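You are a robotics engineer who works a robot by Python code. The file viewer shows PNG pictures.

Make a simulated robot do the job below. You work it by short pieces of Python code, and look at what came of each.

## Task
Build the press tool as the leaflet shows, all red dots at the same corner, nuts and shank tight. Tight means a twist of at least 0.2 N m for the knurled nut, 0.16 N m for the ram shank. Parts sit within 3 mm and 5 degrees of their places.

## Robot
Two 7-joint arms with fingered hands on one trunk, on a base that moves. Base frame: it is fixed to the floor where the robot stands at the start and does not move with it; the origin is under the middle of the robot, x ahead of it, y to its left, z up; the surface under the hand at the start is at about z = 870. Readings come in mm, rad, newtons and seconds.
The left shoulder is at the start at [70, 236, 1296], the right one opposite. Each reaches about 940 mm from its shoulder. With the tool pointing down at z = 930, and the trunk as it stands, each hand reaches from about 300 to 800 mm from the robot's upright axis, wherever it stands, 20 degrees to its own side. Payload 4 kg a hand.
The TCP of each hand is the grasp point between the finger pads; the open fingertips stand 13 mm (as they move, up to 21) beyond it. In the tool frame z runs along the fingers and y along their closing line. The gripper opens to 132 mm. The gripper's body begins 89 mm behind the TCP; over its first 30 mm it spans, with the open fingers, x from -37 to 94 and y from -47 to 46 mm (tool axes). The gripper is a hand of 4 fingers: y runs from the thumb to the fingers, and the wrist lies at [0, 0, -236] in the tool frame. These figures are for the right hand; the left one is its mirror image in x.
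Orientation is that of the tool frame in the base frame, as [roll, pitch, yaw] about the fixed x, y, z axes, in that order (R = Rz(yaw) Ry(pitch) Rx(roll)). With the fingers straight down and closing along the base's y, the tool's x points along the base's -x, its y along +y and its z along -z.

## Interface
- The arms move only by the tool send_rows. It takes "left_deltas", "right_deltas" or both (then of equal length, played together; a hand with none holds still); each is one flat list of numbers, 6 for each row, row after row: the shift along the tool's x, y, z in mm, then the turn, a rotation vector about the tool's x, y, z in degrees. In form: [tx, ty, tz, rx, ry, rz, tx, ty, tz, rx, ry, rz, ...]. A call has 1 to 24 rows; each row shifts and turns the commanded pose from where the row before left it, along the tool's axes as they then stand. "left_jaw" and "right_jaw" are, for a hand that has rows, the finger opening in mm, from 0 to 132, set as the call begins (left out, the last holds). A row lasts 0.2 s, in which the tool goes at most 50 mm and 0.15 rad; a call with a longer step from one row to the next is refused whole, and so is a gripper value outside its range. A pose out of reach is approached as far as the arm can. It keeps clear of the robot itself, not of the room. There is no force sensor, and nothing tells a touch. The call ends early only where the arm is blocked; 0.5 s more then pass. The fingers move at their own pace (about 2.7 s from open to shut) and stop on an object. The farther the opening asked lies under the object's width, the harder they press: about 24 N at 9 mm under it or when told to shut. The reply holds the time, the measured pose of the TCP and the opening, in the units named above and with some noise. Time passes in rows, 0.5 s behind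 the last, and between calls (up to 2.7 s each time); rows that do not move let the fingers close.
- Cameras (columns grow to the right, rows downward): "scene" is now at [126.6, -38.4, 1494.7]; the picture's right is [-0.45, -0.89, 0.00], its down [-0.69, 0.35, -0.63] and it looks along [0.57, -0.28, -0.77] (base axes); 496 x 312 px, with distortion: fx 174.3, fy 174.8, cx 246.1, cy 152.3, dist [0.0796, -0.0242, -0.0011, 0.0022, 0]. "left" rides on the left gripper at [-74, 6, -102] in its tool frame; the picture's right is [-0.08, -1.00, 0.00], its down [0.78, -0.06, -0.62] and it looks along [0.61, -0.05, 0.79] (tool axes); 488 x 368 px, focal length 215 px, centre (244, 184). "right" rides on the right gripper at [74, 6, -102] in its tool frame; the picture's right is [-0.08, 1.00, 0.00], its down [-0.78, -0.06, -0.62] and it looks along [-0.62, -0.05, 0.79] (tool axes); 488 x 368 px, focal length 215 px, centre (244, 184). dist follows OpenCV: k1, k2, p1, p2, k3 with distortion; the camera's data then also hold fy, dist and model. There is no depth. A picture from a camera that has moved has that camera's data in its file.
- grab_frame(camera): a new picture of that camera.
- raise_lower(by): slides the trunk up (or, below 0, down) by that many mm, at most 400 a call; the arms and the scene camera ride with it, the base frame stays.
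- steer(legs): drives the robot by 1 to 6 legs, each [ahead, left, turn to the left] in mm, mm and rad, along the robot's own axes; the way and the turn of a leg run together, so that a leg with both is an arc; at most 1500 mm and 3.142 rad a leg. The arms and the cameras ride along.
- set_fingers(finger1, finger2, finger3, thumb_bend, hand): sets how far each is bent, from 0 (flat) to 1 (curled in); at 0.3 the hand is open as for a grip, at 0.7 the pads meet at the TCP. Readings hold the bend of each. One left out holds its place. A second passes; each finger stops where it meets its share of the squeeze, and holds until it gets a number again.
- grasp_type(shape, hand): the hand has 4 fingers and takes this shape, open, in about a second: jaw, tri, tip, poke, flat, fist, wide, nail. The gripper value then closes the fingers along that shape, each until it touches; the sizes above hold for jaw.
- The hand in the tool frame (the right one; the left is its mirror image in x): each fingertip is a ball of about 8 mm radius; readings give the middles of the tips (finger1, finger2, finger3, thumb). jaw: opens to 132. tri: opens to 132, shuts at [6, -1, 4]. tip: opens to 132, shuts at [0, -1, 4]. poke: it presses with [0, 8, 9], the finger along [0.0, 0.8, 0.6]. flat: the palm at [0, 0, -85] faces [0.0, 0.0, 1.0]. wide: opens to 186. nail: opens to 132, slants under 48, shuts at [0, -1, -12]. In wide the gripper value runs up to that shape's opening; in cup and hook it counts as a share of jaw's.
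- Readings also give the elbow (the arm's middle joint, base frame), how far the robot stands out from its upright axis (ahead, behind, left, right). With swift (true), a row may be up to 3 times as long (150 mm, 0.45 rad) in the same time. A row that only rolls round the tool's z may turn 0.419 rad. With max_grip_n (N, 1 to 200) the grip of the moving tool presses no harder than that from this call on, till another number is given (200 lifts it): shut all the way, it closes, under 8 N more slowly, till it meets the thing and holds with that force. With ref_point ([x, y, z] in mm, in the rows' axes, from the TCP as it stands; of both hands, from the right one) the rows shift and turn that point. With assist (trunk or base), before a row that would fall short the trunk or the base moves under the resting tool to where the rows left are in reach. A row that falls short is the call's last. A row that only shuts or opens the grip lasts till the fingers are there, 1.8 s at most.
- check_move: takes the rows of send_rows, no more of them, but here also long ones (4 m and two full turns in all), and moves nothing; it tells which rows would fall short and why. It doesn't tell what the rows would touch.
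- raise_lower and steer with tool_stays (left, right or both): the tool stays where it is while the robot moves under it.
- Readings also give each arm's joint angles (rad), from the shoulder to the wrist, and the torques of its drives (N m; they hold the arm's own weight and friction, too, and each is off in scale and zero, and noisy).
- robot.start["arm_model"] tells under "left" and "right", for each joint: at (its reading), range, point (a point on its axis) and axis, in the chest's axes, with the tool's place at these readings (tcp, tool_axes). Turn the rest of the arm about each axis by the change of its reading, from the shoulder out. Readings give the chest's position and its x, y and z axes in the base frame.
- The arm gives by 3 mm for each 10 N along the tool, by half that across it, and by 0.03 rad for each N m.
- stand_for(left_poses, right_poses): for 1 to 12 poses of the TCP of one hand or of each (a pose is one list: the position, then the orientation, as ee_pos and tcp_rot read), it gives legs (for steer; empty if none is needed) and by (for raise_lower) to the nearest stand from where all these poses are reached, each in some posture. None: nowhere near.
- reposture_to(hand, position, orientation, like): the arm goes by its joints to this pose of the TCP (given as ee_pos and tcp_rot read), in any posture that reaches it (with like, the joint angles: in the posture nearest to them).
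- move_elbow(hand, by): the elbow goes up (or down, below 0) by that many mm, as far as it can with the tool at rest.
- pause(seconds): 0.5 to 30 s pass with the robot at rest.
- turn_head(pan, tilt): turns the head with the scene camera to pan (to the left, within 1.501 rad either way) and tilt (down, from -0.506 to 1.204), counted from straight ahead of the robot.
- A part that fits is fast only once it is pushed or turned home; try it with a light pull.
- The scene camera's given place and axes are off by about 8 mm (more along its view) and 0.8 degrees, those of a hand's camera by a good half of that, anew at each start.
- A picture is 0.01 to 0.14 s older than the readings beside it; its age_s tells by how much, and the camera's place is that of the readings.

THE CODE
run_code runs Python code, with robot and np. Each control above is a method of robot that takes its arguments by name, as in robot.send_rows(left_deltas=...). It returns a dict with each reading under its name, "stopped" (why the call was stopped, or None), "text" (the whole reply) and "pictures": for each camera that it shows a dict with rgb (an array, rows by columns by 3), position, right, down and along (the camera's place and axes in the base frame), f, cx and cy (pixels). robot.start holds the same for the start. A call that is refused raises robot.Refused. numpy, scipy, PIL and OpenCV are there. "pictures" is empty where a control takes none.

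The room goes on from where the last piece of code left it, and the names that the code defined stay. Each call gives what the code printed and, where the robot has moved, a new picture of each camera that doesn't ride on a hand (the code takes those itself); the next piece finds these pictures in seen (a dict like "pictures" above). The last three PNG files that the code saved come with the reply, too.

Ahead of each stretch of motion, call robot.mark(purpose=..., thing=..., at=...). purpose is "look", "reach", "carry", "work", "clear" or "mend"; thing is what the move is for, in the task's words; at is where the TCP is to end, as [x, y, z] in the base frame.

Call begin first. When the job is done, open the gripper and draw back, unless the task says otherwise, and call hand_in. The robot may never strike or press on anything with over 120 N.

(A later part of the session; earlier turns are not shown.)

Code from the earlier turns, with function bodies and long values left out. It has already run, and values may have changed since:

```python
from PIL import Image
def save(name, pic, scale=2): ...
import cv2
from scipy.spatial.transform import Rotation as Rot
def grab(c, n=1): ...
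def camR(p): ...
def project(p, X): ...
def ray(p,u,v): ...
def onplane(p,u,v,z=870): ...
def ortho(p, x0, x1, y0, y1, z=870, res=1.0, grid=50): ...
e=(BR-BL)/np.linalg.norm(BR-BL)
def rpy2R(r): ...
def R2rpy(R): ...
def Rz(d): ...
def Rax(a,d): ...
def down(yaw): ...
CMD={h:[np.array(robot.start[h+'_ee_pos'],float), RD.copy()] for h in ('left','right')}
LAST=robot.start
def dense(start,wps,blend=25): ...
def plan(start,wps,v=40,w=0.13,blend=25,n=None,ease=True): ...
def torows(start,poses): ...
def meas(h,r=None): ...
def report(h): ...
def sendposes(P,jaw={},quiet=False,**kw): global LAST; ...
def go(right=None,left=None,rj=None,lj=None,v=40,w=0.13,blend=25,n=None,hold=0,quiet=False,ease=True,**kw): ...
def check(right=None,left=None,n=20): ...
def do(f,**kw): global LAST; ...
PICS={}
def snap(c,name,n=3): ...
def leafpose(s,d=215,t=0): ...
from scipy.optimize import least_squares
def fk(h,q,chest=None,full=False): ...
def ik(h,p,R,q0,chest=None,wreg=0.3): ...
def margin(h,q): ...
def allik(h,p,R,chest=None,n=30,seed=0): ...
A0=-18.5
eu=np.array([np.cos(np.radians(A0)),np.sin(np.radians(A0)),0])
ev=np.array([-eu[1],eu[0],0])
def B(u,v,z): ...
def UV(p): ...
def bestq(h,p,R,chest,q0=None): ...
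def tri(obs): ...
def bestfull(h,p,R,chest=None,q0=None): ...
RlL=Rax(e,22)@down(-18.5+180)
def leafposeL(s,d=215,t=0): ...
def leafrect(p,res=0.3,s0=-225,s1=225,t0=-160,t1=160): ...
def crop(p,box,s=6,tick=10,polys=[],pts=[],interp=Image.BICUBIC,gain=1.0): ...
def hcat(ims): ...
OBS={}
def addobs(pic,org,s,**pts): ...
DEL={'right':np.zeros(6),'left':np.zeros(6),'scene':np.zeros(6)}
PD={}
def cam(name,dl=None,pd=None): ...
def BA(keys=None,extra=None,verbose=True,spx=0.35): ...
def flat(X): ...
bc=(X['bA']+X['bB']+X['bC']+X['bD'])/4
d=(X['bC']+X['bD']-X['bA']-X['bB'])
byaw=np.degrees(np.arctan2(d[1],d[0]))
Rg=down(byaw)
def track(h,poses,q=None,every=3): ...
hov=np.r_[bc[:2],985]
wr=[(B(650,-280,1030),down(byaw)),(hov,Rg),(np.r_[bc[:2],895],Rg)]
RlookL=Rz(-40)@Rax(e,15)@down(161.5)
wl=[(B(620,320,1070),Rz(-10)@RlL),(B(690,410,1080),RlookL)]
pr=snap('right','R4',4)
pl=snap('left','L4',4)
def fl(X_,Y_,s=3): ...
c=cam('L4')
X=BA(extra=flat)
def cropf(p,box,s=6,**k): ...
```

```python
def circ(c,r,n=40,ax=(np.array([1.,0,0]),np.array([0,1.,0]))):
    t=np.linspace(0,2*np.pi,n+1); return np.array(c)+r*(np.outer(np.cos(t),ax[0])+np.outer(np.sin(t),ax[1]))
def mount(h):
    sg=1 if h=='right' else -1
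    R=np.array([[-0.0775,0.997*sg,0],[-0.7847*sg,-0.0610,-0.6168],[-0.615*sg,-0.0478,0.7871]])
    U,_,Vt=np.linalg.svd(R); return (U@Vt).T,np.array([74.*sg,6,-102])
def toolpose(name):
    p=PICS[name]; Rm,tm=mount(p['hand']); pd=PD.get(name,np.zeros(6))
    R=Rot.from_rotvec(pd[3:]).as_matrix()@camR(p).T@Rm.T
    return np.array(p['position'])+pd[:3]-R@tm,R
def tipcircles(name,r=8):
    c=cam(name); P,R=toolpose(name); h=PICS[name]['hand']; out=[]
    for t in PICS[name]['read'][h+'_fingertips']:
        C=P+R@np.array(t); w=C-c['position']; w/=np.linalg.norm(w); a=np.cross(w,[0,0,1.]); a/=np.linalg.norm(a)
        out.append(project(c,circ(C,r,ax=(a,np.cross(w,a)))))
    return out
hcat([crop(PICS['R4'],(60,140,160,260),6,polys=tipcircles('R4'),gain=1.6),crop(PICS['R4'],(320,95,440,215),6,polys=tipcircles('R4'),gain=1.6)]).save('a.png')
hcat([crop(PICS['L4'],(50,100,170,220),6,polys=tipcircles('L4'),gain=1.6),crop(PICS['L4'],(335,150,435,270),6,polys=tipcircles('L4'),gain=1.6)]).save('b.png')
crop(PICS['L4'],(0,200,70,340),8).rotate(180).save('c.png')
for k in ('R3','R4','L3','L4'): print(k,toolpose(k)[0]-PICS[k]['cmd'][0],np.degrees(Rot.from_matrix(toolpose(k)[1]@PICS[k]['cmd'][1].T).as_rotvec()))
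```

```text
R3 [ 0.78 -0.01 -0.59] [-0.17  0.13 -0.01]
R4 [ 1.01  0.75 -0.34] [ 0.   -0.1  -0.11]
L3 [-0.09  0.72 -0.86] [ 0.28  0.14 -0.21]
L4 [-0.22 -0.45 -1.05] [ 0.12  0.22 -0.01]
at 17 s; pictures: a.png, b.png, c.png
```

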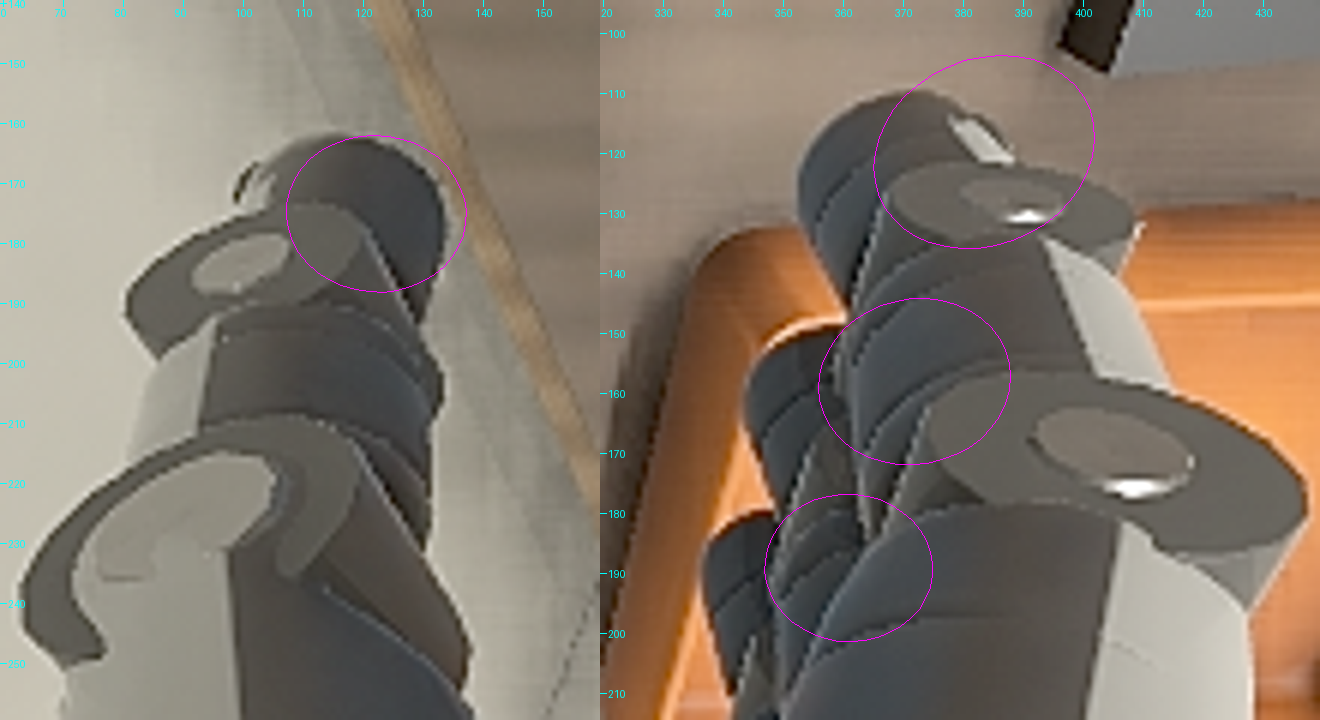

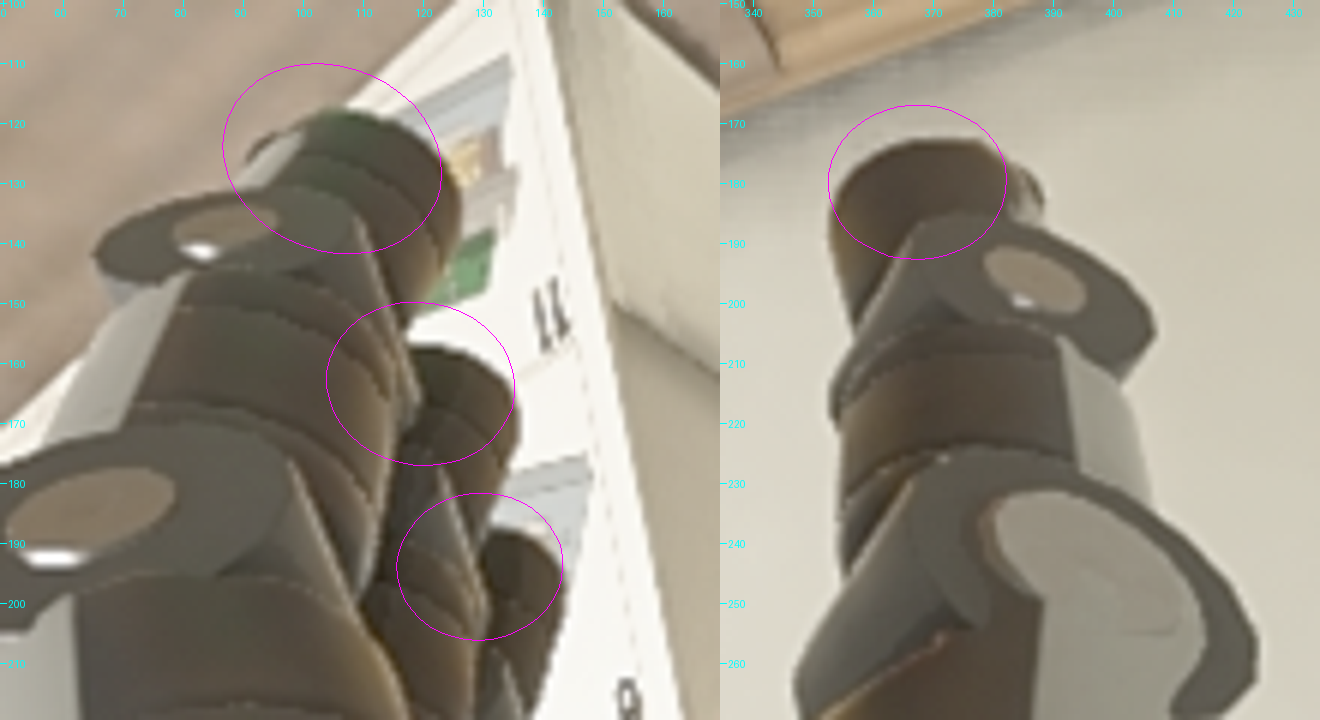

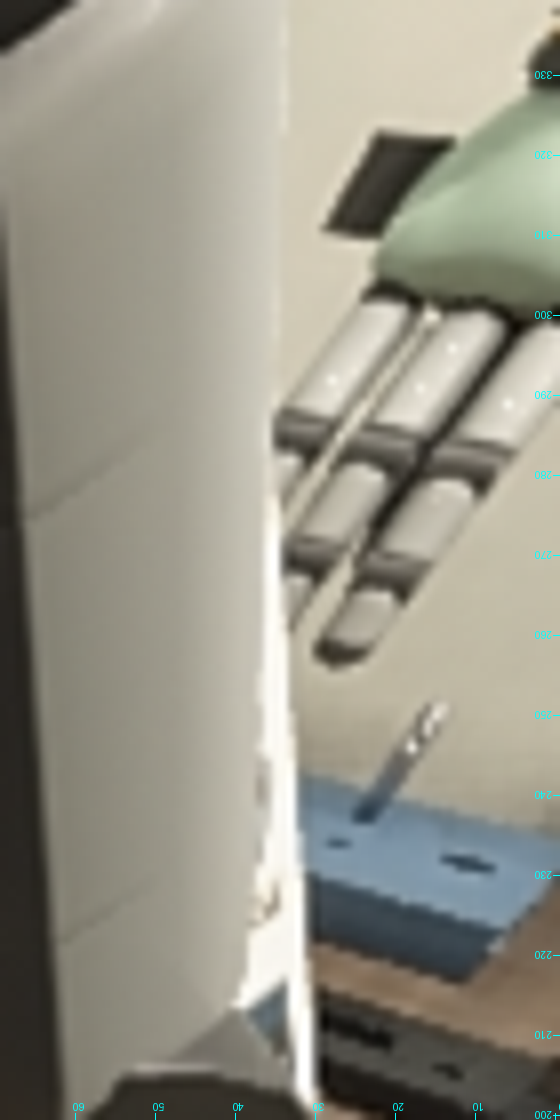

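```python
TIPOBS={'right':dict(inner=[352.3,343.5,336.3,133.5],top=[109.5,148.5,179.3,162.0]),'left':dict(inner=[126.2,136.0,143.3,352.5],top=[117.5,156.5,187.3,172.5])}
def tipres(h,d,sp=1.5):
    Rm,tm=mount(h); sg=1 if h=='right' else -1
    o=tm+Rm@d[:3]; R=Rm@Rot.from_rotvec(d[3:]).as_matrix()
    out=[]
    for i,t in enumerate([[23*sg,74,5],[0,74,5],[-23*sg,74,5],[0,-75.5,4.3]]):
        x,y,z=R.T@(np.array(t)-o)
        side=(-1 if i<3 else 1)*sg
        ui=244+214.6*np.tan(np.arctan2(x,z)+side*np.arcsin(8/np.hypot(x,z)))
        vt=184+214.6*np.tan(np.arctan2(y,z)-np.arcsin(8/np.hypot(y,z)))
        out+=[(ui-TIPOBS[h]['inner'][i])/sp,(vt-TIPOBS[h]['top'][i])/(sp*1.5)]
    return np.array(out)
for h in ('right','left'):
    s=least_squares(lambda d:np.r_[tipres(h,d),d/np.array([4,4,5,.003,.003,.003])],np.zeros(6),x_scale='jac')
    print(h,s.x[:3],np.degrees(s.x[3:]),'tool',mount(h)[0]@s.x[:3],s.fun[:8])
def BA(keys=None,extra=None,verbose=True,spx=0.35,tipw=1.0):
    keys=[k for k in (keys or OBS) if len(OBS[k])>=2]
    names=sorted({n for k in keys for n in OBS[k]}); hands=sorted({PICS[n]['hand'] for n in names})
    X0=[tri([(cam(n),*uv) for n,uv in OBS[k].items()])[0] for k in keys]
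    x0=np.r_[np.concatenate([DEL[h] for h in hands]),np.zeros(6*len(names)),np.ravel(X0)]
    nh=6*len(hands); nn=6*len(names)
    idx={n:[i for i,k in enumerate(keys) if n in OBS[k]] for n in names}
    uvs={n:np.array([OBS[keys[i]][n] for i in idx[n]]) for n in names}
    def f(x):
        D={h:x[6*i:6*i+6] for i,h in enumerate(hands)}; X=x[nh+nn:].reshape(-1,3); out=[]
        for j,n in enumerate(names):
            pd=x[nh+6*j:nh+6*j+6]
            out.append(((project(cam(n,D[PICS[n]['hand']],pd),X[idx[n]])-uvs[n])/spx).ravel())
            out.append(pd/np.array([.7,.7,.7,.0015,.0015,.0015]))
        for h in hands:
            out.append(D[h]/(np.array([3,3,4,.005,.005,.005])*(2 if h=='scene' else 1)))
            if h!='scene': out.append(tipw*tipres(h,D[h]))
        if extra: out.append(np.array(extra(dict(zip(keys,X)))))
        return np.concatenate(out)
    s=least_squares(f,x0,x_scale='jac',loss='soft_l1',f_scale=2.0)
    cov=np.linalg.inv(s.jac.T@s.jac); sd=np.sqrt(np.diag(cov))
    for i,h in enumerate(hands):
        DEL[h]=s.x[6*i:6*i+6]; print(h,DEL[h][:3],np.degrees(DEL[h][3:]),'sd',sd[6*i:6*i+3],np.degrees(sd[6*i+3:6*i+6]))
    for j,n in enumerate(names):
        PD[n]=s.x[nh+6*j:nh+6*j+6]
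    X=dict(zip(keys,s.x[nh+nn:].reshape(-1,3)))
    if verbose:
        for n in names: print(n,PD[n][:3],np.degrees(PD[n][3:]))
        for k in keys: print(k,X[k],UV(X[k]),'res',np.round(max(np.linalg.norm(project(cam(n),X[k])[0]-uv) for n,uv in OBS[k].items()),2))
    return X
X=BA(extra=flat)
bc=(X['bA']+X['bB']+X['bC']+X['bD'])/4
d=(X['bC']+X['bD']-X['bA']-X['bB']); byaw=np.degrees(np.arctan2(d[1],d[0])); print(bc,UV(bc),byaw)
```

```text
right [ 4.05  1.91 -4.03] [-0.01  0.03 -0.05] tool [ 0.67  4.11 -4.35] [-0.03 -0.05  0.1  -0.34  0.25 -0.48 -0.06  1.04]
left [-0.75 -3.62 -0.13] [ 0.02 -0.    0.01] tool [-2.87  0.97  2.13] [-0.17  0.02 -0.11 -0.18  0.33 -0.35 -0.04  0.18]
right [ 3.96  2.14 -3.83] [-0.11  0.07 -0.29] sd [0.67 0.81 1.01] [0.16 0.14 0.17]
R0 [ 0.15  0.62 -0.09] [ 0.05 -0.02 -0.01]
R1 [ 0.48 -0.04 -0.2 ] [ 0.02 -0.02  0.02]
R2 [-0.59 -0.33  0.62] [-0.07  0.05  0.02]
R4 [-0.06 -0.21 -0.28] [-0.02  0.   -0.06]
bA [ 470.58 -676.68  905.02] [ 660.98 -492.4   905.02] res 0.21
bB [ 504.53 -562.5   905.02] [ 656.94 -373.34  905.02] res 0.45
bC [ 695.34 -619.3   905.02] [ 855.92 -366.66  905.02] res 0.14
bAb [ 470.71 -676.34  882.66] [ 660.99 -492.03  882.66] res 0.09
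bBb [ 504.27 -562.45  882.66] [ 656.68 -373.38  882.66] res 0.39
bP1 [ 508.08 -626.1   905.02] [ 680.49 -432.53  905.02] res 0.2
bd1 [ 546.31 -619.75  905.01] [ 714.73 -414.37  905.01] res 0.22
bd2 [ 618.94 -676.87  905.02] [ 801.73 -445.5   905.02] res 0.15
bs1 [ 537.04 -652.85  947.55] [ 716.44 -448.71  947.55] res 0.3
bs2 [ 629.29 -644.39  947.86] [ 801.24 -411.42  947.86] res 0.39
hP1 [ 469.28 -437.23  896.35] [ 583.76 -265.73  896.35] res 0.31
hP2 [ 619.44 -479.92  896.37] [ 739.71 -258.57  896.37] res 0.22
hp1 [ 525.34 -445.64  896.35] [ 639.59 -255.92  896.35] res 0.12
hp2 [ 561.1  -480.81  896.36] [ 684.67 -277.92  896.36] res 0.19
hdot [ 577.43 -447.44  896.35] [ 689.56 -241.1   896.35] res 0.17
hA [ 443.98 -459.1   896.34] [ 566.71 -294.5   896.34] res 0.55
hB [ 458.8  -405.27  896.34] [ 563.68 -238.74  896.34] res 0.38
hC [ 644.99 -457.96  896.35] [ 756.97 -229.64  896.35] res 0.25
hD [ 629.85 -511.4   896.33] [ 759.57 -285.12  896.33] res 0.73
bD [ 661.29 -733.54  905.03] [ 859.87 -485.81  905.03] res 0.64
[ 582.94 -648.01  905.02] [ 758.43 -429.55  905.02] -16.589767218164177
at 17 s; pictures: none, as the robot has not moved
```

```python
Rg=down(byaw); g=np.r_[bc[:2],902]
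robot.mark(purpose='reach',thing='base plate',at=g.round().tolist())
go(right=[(g+[0,0,45],Rg),(g,Rg)],v=22)
snap('right','R5a')
def grip(h,wd,rows=1,**kw):
    return sendposes({h:[tuple(CMD[h])]*rows},{h:wd},**kw)
grip('right',100)
print(LAST['right_fingertips'],LAST['right_bend'])
snap('right','R5')
save('a.png',PICS['R5a'],2); save('b.png',PICS['R5'],2)
```

```text
right t=18.9 pos [ 584.5 -646.7  901.2] err [ 1.6  1.3 -0.8] roterr [0.16 0.01 0.05] w 132.1 q [ 1.64  0.98 -2.26  0.71 -1.15  0.49  0.11] tau [14.63, -1.46, 5.69, -3.28, 0.05, -0.06, -0.02]
right t=20.1 pos [ 584.4 -646.7  901.7] err [ 1.5  1.3 -0.3] roterr [-0.04 -0.05  0.11] w 117.7 q [ 1.64  0.98 -2.26  0.71 -1.15  0.49  0.11] tau [14.9, -1.56, 5.87, -3.2, 0.09, -0.06, 0.01]
[[22.3, 65.0, 6.2], [0.6, 64.5, 5.9], [-23.6, 64.8, 5.9], [0.5, -66.7, 5.1]] [0.35, 0.35, 0.35, 0.34]
at 20 s; pictures: scene, a.png, b.png
```

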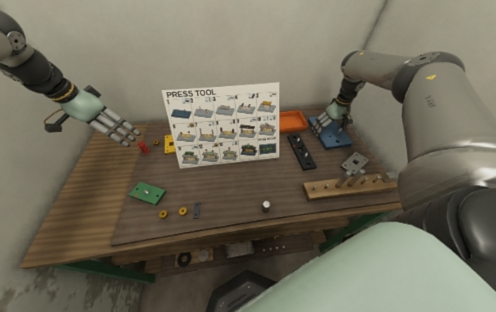

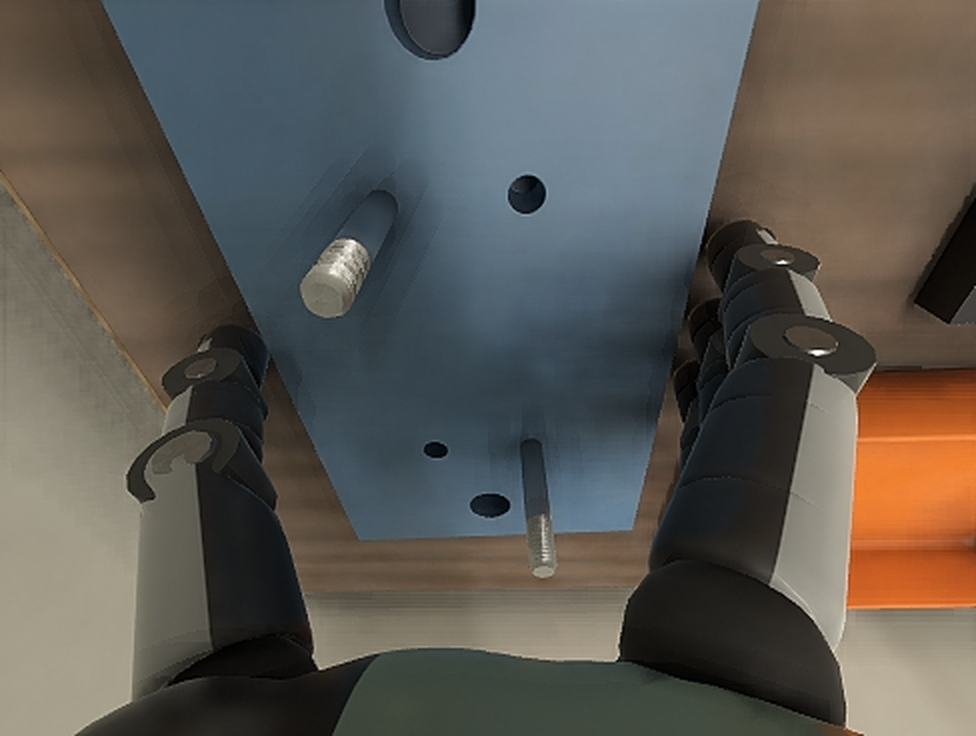

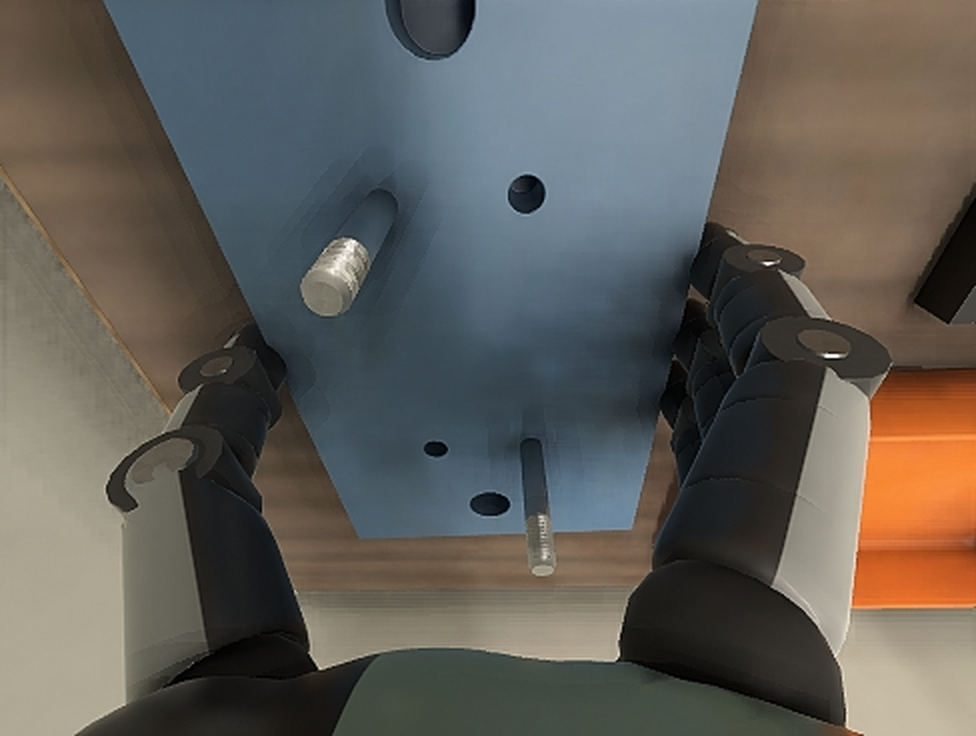

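```python
robot.mark(purpose='carry',thing='base plate',at=B(545,10,902).round().tolist())
go(right=[(g+[0,0,25],Rg)],v=8)
print(LAST['right_fingertips'],LAST['right_bend'])
snap('right','R6'); save('a.png',PICS['R6'],2)
```

```text
right t=21.4 pos [ 582.7 -650.1  911.3] err [ -0.2  -2.1 -15.7] roterr [ 0.19  0.3  -0.06] w 115.6 q [ 1.68  1.   -2.25  0.74 -1.19  0.46  0.1 ] tau [30.5, -5.88, 14.49, -10.17, 0.09, 0.09, 0.01]
[[22.3, 65.0, 6.2], [0.6, 64.5, 5.9], [-23.6, 64.8, 5.9], [0.5, -66.7, 5.1]] [0.35, 0.35, 0.35, 0.35]
at 21 s; pictures: scene, a.png
```

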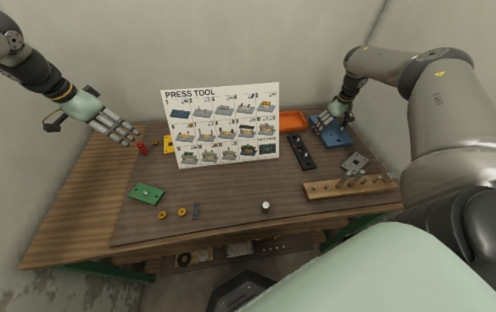

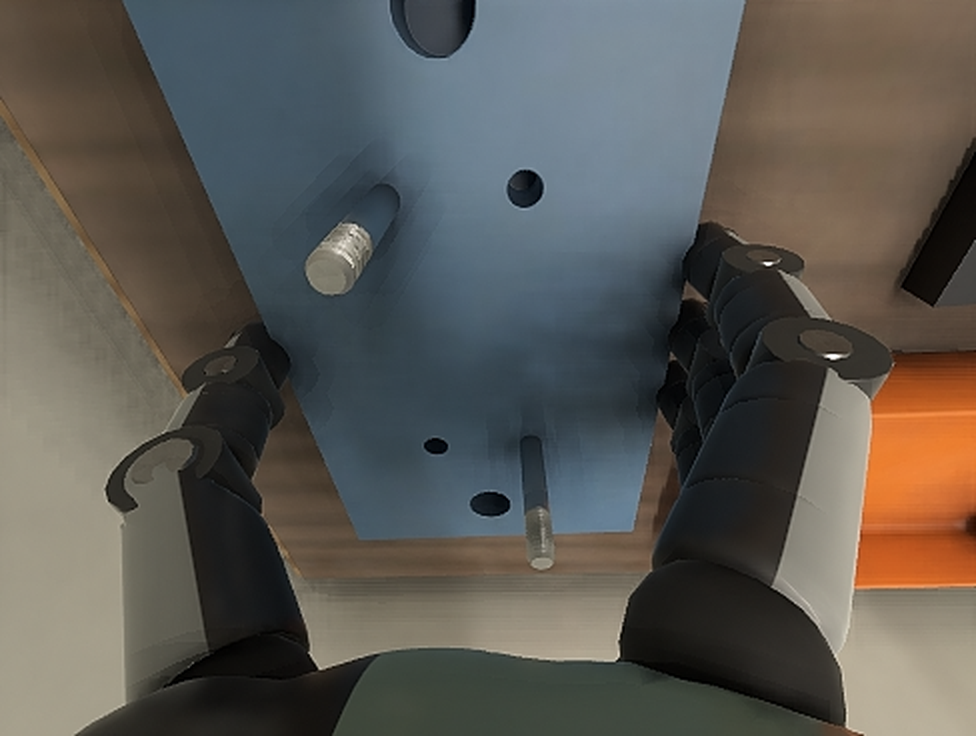

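```python
def wrench(h,r1,r0,full=False):
    q=np.array(r1[h+'_joint angles']); P,Q,pts,axs=fk(h,q,None,True)
    Jv=np.cross(axs,P-pts); dt=np.array(r1[h+'_joint torques'])-np.array(r0[h+'_joint torques'])
    return Jv/1000,axs,dt
Jv,axs,dt=wrench('right',LAST,PICS['R5']['read'])
print(Jv[:,2],dt,np.linalg.lstsq(Jv,dt,rcond=None)[0])
addobs('R5a',(0,0),2,bC=(634,529),bD=(358,540),bd1=(526.5,194),bd2=(435.5,450),bs1=(324,296),bs2=(544,571),hD=(952,324))
PT={'R5':dict(bC=(633,529),bD=(358,539),bd1=(526,193.5),bd2=(435.5,449),bs1=(324,294),bs2=(543,569)),
    'R6':dict(bC=(634,532),bD=(357,540),bd1=(525,188),bd2=(435.5,446),bs1=(328,273),bs2=(541,562))}
X=BA(extra=flat,verbose=False)
for n_,pts in PT.items():
    ks=list(pts); P0=np.array([X[k] for k in ks]); uv=np.array([pts[k] for k in ks])/2-0.5
    s=least_squares(lambda x:(project(cam(n_),(P0-bc)@Rot.from_rotvec(x[3:]).as_matrix().T+bc+x[:3])-uv).ravel(),np.zeros(6),x_scale='jac')
    print(n_,s.x[:3],UV(np.degrees(s.x[3:])),np.abs(s.fun).max(),toolpose(n_)[0])
print({k:UV(X[k]).round(1).tolist() for k in X})
```

```text
[ 0.44 -0.05  0.14 -0.15 -0.    0.   -0.  ] [15.6  -4.32  8.62 -6.97  0.    0.15  0.  ] [ 5.07  0.14 33.89]
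right [ 4.17  1.96 -3.76] [-0.16  0.01 -0.29] sd [0.64 0.79 1.  ] [0.14 0.12 0.16]
R5 [-0.47 -0.39 -0.12] [-0.07  0.05 -0.08] 0.2800861875128362 [ 584.06 -648.62  901.21]
R6 [-0.25 -2.37  6.88] [ 0.58 -1.77 -0.17] 0.4563820228310078 [ 584.32 -650.61  910.84]
{'bA': [661.0, -492.6, 905.0], 'bB': [657.0, -373.5, 905.0], 'bC': [855.8, -366.6, 905.0], 'bAb': [661.0, -492.2, 882.7], 'bBb': [656.8, -373.5, 882.7], 'bP1': [680.6, -432.7, 905.0], 'bd1': [714.9, -414.6, 905.0], 'bd2': [801.8, -445.7, 905.0], 'bs1': [716.4, -448.8, 947.8], 'bs2': [800.2, -411.5, 949.7], 'hP1': [583.9, -265.8, 896.4], 'hP2': [739.9, -258.8, 896.5], 'hp1': [639.7, -256.0, 896.4], 'hp2': [684.8, -278.0, 896.5], 'hdot': [689.7, -241.2, 896.5], 'hA': [566.8, -294.5, 896.4], 'hB': [563.8, -238.8, 896.4], 'hC': [757.1, -229.9, 896.4], 'hD': [759.9, -285.2, 896.4], 'bD': [860.1, -486.5, 905.0]}
at 21 s; pictures: none, as the robot has not moved
```

```python
p=snap('right','R6b')
a=PICS['R6']['rgb'].astype(np.float32); b=p['rgb'].astype(np.float32)
print(np.abs(a-b).mean(), p['position'], PICS['R6']['position'])
def shift(a,b,u,v,r=14):
    A=cv2.cvtColor(a,cv2.COLOR_RGB2GRAY).astype(np.float32); Bm=cv2.cvtColor(b,cv2.COLOR_RGB2GRAY).astype(np.float32)
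    q,st,_=cv2.calcOpticalFlowPyrLK(A.astype(np.uint8),Bm.astype(np.uint8),np.array([[[u,v]]],np.float32),None,winSize=(2*r+1,2*r+1),maxLevel=2,criteria=(3,50,1e-3))
    return q[0,0]-[u,v]
for u,v in ((164,136),(262,94),(217,223),(244,252),(270,280),(316,265)): print(shift(PICS['R6']['rgb'],p['rgb'],u,v))
```

```text
1.9944279 [ 515.4 -624.  1013.1] [ 515.4 -624.  1013.1]
[ 0.   -0.05]
[ 0. -0.]
[0.02 0.02]
[0.   0.01]
[0.02 0.01]
[-0.11  0.  ]
at 21 s; pictures: none, as the robot has not moved
```

```python
go(right=[(g+[0,0,42],Rg)],v=3.5)
p=snap('right','R7')
for u,v in ((164,136),(262,94),(217,223),(244,252),(270,280),(316,265)): print(shift(PICS['R6']['rgb'],p['rgb'],u,v))
save('a.png',p,2)
```

```text
right t=23.0 pos [ 584.8 -650.4  928.3] err [  1.9  -2.4 -15.7] roterr [0.15 0.19 0.05] w 115.6 q [ 1.72  1.01 -2.25  0.76 -1.23  0.45  0.09] tau [29.78, -8.16, 14.83, -9.43, -0.03, 0.08, -0.02]
[ 0.62 -2.22]
[-0.24 -0.47]
[-0.01  0.03]
[-0.09  0.33]
[ 0.34 -0.51]
[0.16 0.29]
at 23 s; pictures: scene, a.png
```

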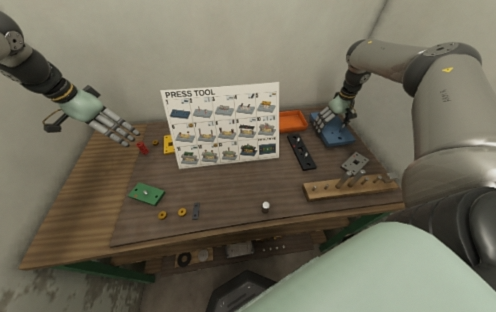

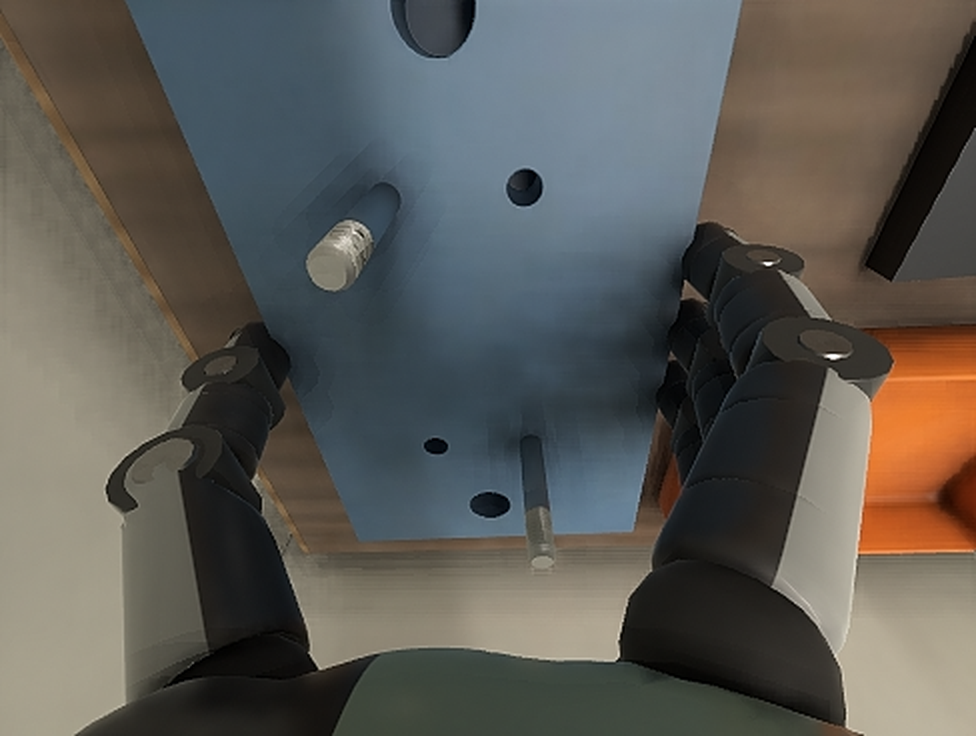

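```python
ks=['bs1','bd1','bd2','bs2','bC','bD']
P0=np.array([X[k] for k in ks])
base_uv=np.array([PT['R5'][k] for k in ks])/2-0.5
def relpose(n_,ref='R5',prev=None):
    uv=np.array([q+shift(PICS[ref]['rgb'],PICS[n_]['rgb'],*q,r=9) for q in (base_uv if prev is None else prev)])
    c=cam('R5'); 
    def sol(uv): return least_squares(lambda x:(project(c,(P0-bc)@Rot.from_rotvec(x[3:]).as_matrix().T+bc+x[:3])-uv).ravel(),np.zeros(6),x_scale='jac')
    s=sol(uv); s0=sol(base_uv)
    print(n_,UV(s.x[:3]-s0.x[:3]),UV(np.degrees(s.x[3:]-s0.x[3:])),np.abs(s.fun).max()); return uv
u6=relpose('R6'); u7=relpose('R7','R6',u6)
```

```text
R6 [ 0.36 -0.02 -3.19] [ 0.26 -2.36  0.4 ] 1.4305887336809633
R7 [ 0.83  1.03 -9.07] [ 1.61 -1.34  1.48] 10.561060883433925
at 23 s; pictures: none, as the robot has not moved
```

```python
def shift(a,b,u,v,r=9,lev=0):
    A=cv2.cvtColor(a,cv2.COLOR_RGB2GRAY); Bm=cv2.cvtColor(b,cv2.COLOR_RGB2GRAY)
    q,st,_=cv2.calcOpticalFlowPyrLK(A,Bm,np.array([[[u,v]]],np.float32),None,winSize=(2*r+1,2*r+1),maxLevel=lev,criteria=(3,50,1e-3))
    return q[0,0]-[u,v]
u6=np.array([PT['R6'][k] for k in ks])/2-0.5
c=cam('R5')
def sol(uv,w=np.array([1,1,1,.5,.5,.5])): return least_squares(lambda x:((project(c,(P0-bc)@Rot.from_rotvec(x[3:]).as_matrix().T+bc+x[:3])-uv)*w[:,None]).ravel(),np.zeros(6),x_scale='jac')
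sh=np.array([shift(PICS['R6']['rgb'],PICS['R7']['rgb'],*q,r=8) for q in u6]); print(sh)
s5,s6,s7=sol(base_uv),sol(u6),sol(u6+sh)
for a,b in ((s5,s6),(s6,s7)): print(UV(b.x[:3]-a.x[:3]),UV(np.degrees(b.x[3:]-a.x[3:])),np.abs(b.fun).max())
```

```text
[[ 0.83 -1.84]
 [-0.18 -0.47]
 [-0.    0.02]
 [ 0.12 -0.34]
 [ 0.11  0.44]
 [-1.48 -2.55]]
[-0.1  -0.02 -2.6 ] [ 0.37 -1.97 -0.07] 0.26373320457290106
[-0.02  0.   -0.53] [ 0.11 -0.25 -0.18] 1.0328099064681169
at 23 s; pictures: none, as the robot has not moved
```

```python
robot.mark(purpose='mend',thing='base plate',at=(g+[0,0,-4]).round().tolist())
go(right=[(g+[0,0,2],Rg)],v=9)
g2=g-1.5*eu+[0,0,-4.0]
sendposes({'right':[(g+[0,0,2],Rg),(g+[0,0,2],Rg),((g+[0,0,2]+g2)/2,Rg),(g2,Rg)]},{'right':130})
p=snap('right','R8a')
save('a.png',p,2)
uv=np.array([q+shift(PICS['R5a']['rgb'],p['rgb'],*q,r=10,lev=1) for q in base_uv]); print(uv-base_uv)
s=least_squares(lambda x:(project(cam('R8a'),(P0-bc)@Rot.from_rotvec(x[3:]).as_matrix().T+bc+x[:3])-uv).ravel()[2:10],np.zeros(6),x_scale='jac')
print(UV(s.x[:3]),np.degrees(s.x[3:]),UV(bc+s.x[:3]-toolpose('R8a')[0]))
```

```text
right t=24.6 pos [ 584.7 -649.3  904.5] err [ 1.8 -1.3  0.5] roterr [ 0.39 -0.42 -0.06] w 114.8 q [ 1.63  0.99 -2.23  0.7  -1.16  0.48  0.1 ] tau [17.15, -5.46, 8.63, -3.28, 0.28, 0.77, 0.03]
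right t=26.6 pos [ 582.8 -647.6  896.6] err [ 1.3 -0.1 -1.4] roterr [ 0.07 -0.08  0.05] w 131.4 q [ 1.62  0.99 -2.23  0.72 -1.15  0.47  0.11] tau [14.65, -0.84, 6.35, -3.16, 0.07, -0.05, 0.06]
[[-10.44  16.88]
 [ -5.33  10.31]
 [ -3.92   7.85]
 [ -4.55  10.87]
 [ -2.07   6.33]
 [ -4.41   4.71]]
[ 1.27 -2.3   0.41] [0.45 0.29 0.07] [ 1.5  -2.93  8.17]
at 27 s; pictures: scene, a.png
```

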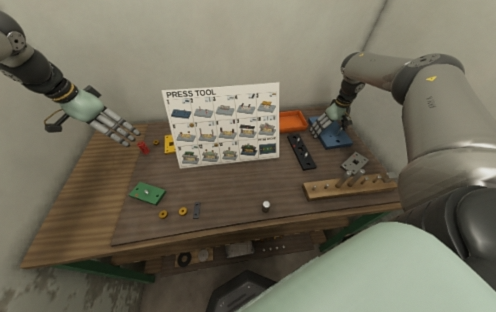

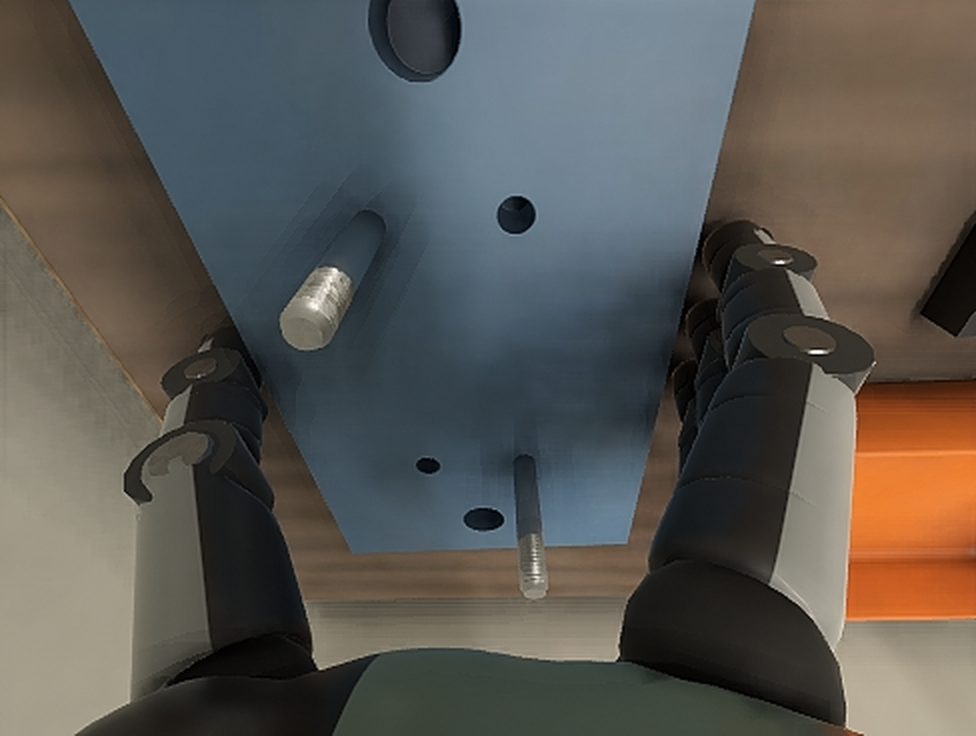

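```python
g3=g2+1.0*eu-2.0*ev
ASM=B(545,10,0)
wr=[(g3+[0,0,72],Rg),(B(665,-380,977),down(byaw+45)),(B(587,-270,977),down(A0+88)),(B(556,-110,975),down(A0+90)),(B(545,10,940),down(A0+90))]
def eased(start,wps,speeds,blend=30,w=0.13):
    # speeds: max mm/row per segment, smoothed
    D,interp=dense(start,wps,blend)
    P=np.array([d[0] for d in D]); ds=np.linalg.norm(np.diff(P,axis=0),axis=1)
    dr=np.array([np.linalg.norm(Rot.from_matrix(a[1].T@b[1]).as_rotvec()) for a,b in zip(D[:-1],D[1:])])
    seg=np.minimum(((np.arange(len(ds))+8)//54),len(speeds)-1)
    c=np.r_[0,np.cumsum(np.maximum(np.maximum(ds/np.array(speeds)[seg],dr/w),1e-9))]
    m=int(np.ceil(c[-1]+1.2)); s=np.ones(m); s[0]=.55; s[-1]=.4; 
    if m>3: s[-2]=.85
    s=np.cumsum(s); s=s/s[-1]*c[-1]; out=[]
    for x in s:
        i=max(1,min(np.searchsorted(c,x),len(c)-1)); out.append(interp(D[i-1],D[i],min(1,(x-c[i-1])/(c[i]-c[i-1]))))
    return out
ps=eased((g3,Rg),wr,[15,30,34,36,30],blend=25,w=0.145)
print(len(ps)); 
for p_,R_ in ps: print(UV(p_).round(),round(np.degrees(np.arctan2(-R_[1,0],-R_[0,0]))-A0))
r=robot.check_move(right_deltas=torows(CMD['right'],ps[:24]).ravel().tolist()); print(r['text'])
print(tri([(cam('R0'),90+936/5-.5,30+357/5-.5),(cam('R2'),636/5-.5,371/5-.5),(cam('R1'),60+983/5-.5,228/5-.5)]))
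```

```text
25
[ 758. -432.  906.] 2
[ 758. -432.  921.] 2
[ 758. -432.  935.] 2
[ 758. -431.  950.] 2
[ 754. -429.  964.] 4
[ 738. -420.  972.] 12
[ 721. -411.  973.] 20
[ 704. -402.  974.] 28
[ 688. -393.  975.] 36
[ 671. -382.  976.] 44
[ 655. -366.  977.] 52
[ 640. -344.  977.] 60
[ 624. -323.  977.] 68
[ 609. -301.  977.] 76
[ 594. -278.  977.] 84
[ 582. -245.  977.] 88
[ 576. -211.  976.] 89
[ 569. -177.  976.] 89
[ 562. -142.  975.] 90
[ 556. -109.  973.] 90
[553. -81. 966.] 90
[551. -53. 958.] 90
[548. -25. 950.] 90
[546.  -1. 943.] 90
[545.  10. 940.] 90
every row is in reach
right fingertips at the last pose, as now bent (base frame): [[442.0, -173.0, 937.0], [449.0, -151.0, 937.0], [456.0, -129.0, 937.0], [589.0, -198.0, 939.0]]
(array([ 503.88, -447.17,  924.64]), [array([-0.1,  0.1]), array([ 0., -0.]), array([ 0.1, -0.2])])
at 27 s; pictures: scene
```

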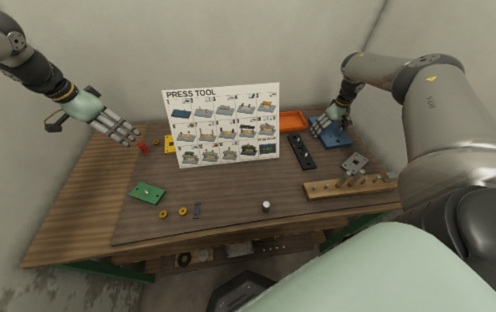

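```python
robot.mark(purpose='carry',thing='base plate',at=B(545,10,902).round().tolist())
sendposes({'right':[(g3,Rg)]*3},{'right':95})
snap('right','R8')
ps2=ps[:23]+[ps[24]]
sendposes({'right':ps2})
p=snap('right','R9'); save('a.png',p,2); save('b.png',PICS['R8'],2)
```

```text
right t=27.6 pos [ 583.  -650.5  899.7] err [ 1.2 -0.8  1.7] roterr [-0.1  -0.21 -0.06] w 119.0 q [ 1.62  0.98 -2.24  0.7  -1.15  0.48  0.1 ] tau [14.67, -2.01, 5.5, -2.68, -0.19, 0.24, 0.04]
right t=32.9 pos [ 521.6 -160.7  926.4] err [  1.6   2.7 -13.6] roterr [-0.12  0.56 -0.08] w 116.6 q [ 1.83  0.66 -2.1   2.04 -1.15  0.03  0.09] tau [28.68, -0.22, 25.57, -0.34, -0.3, 0.06, -0.04]
at 33 s; pictures: scene, a.png, b.png
```

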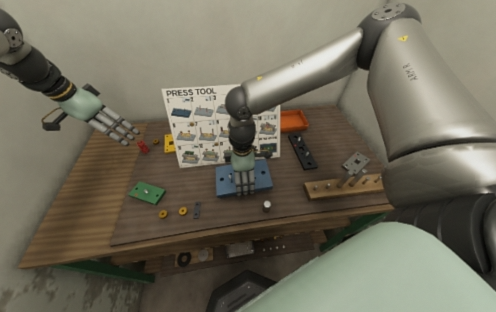

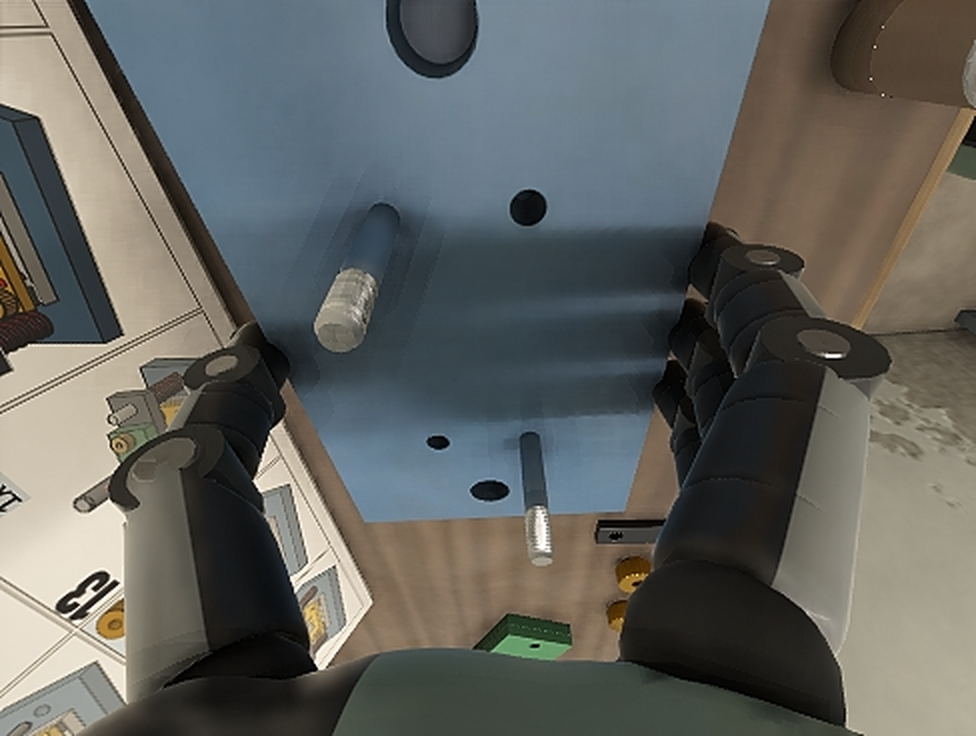

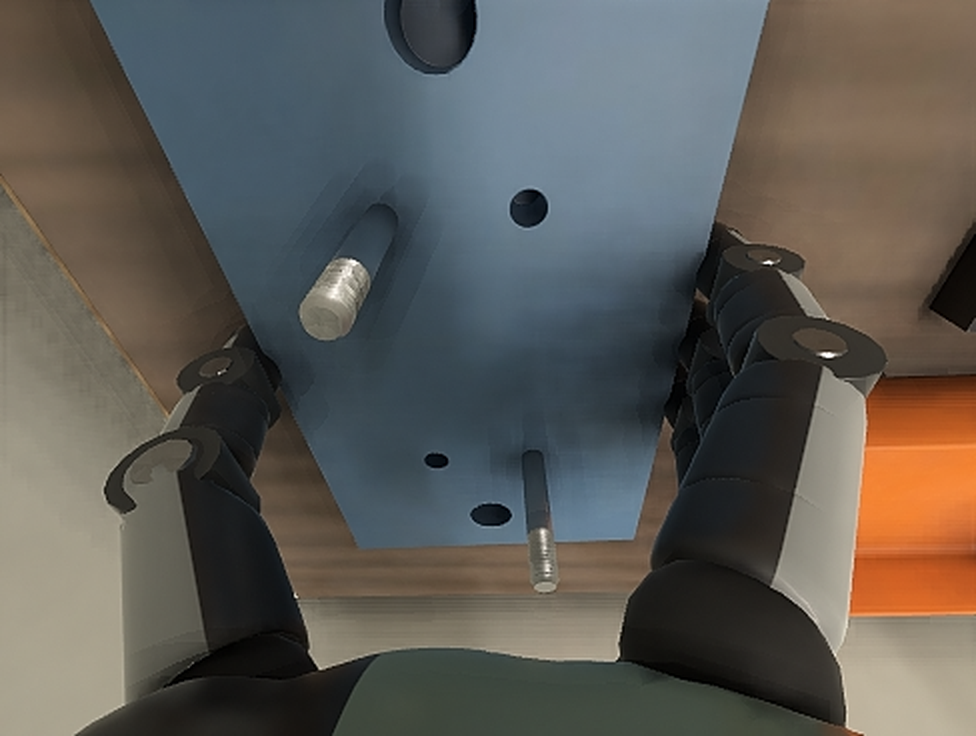

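```python
Ra=down(A0+90)
go(right=[(B(545,10,903.5),Ra)],v=8)
robot.mark(purpose='clear',thing='base plate',at=B(545,-30,985).round().tolist())
grip('right',132,rows=1)
snap('right','R10')
go(right=[(B(545,10,960),Ra),(B(545,-25,990),Ra)],v=30)
p=snap('right','R11'); snap('scene','S11',4); save('a.png',PICS['R10'],3); save('b.png',p,3)
```

```text
right t=34.4 pos [ 522.6 -164.7  902.5] err [ 2.6 -1.3 -1. ] roterr [ 0.65  0.67 -0.07] w 116.1 q [ 1.78  0.65 -2.11  2.   -1.12 -0.    0.04] tau [18.39, -3.71, 16.7, -0.77, 1.53, -0.79, -0.01]
right t=36.4 pos [ 520.6 -164.   904.2] err [ 0.6 -0.6  0.7] roterr [ 0.17  0.16 -0.02] w 132.3 q [ 1.78  0.65 -2.11  2.   -1.12 -0.02  0.05] tau [15.31, -1.08, 10.69, 0.42, -0.04, 0.05, 0.0]
right t=37.6 pos [ 509.7 -196.7  989.3] err [ 0.8 -0.1 -0.7] roterr [ 0.17  0.16 -0.02] w 132.3 q [ 1.97  0.79 -2.06  2.13 -1.25  0.13  0.04] tau [13.82, -3.66, 10.42, -0.99, -0.09, 0.01, -0.02]
at 38 s; pictures: scene, a.png, b.png
```

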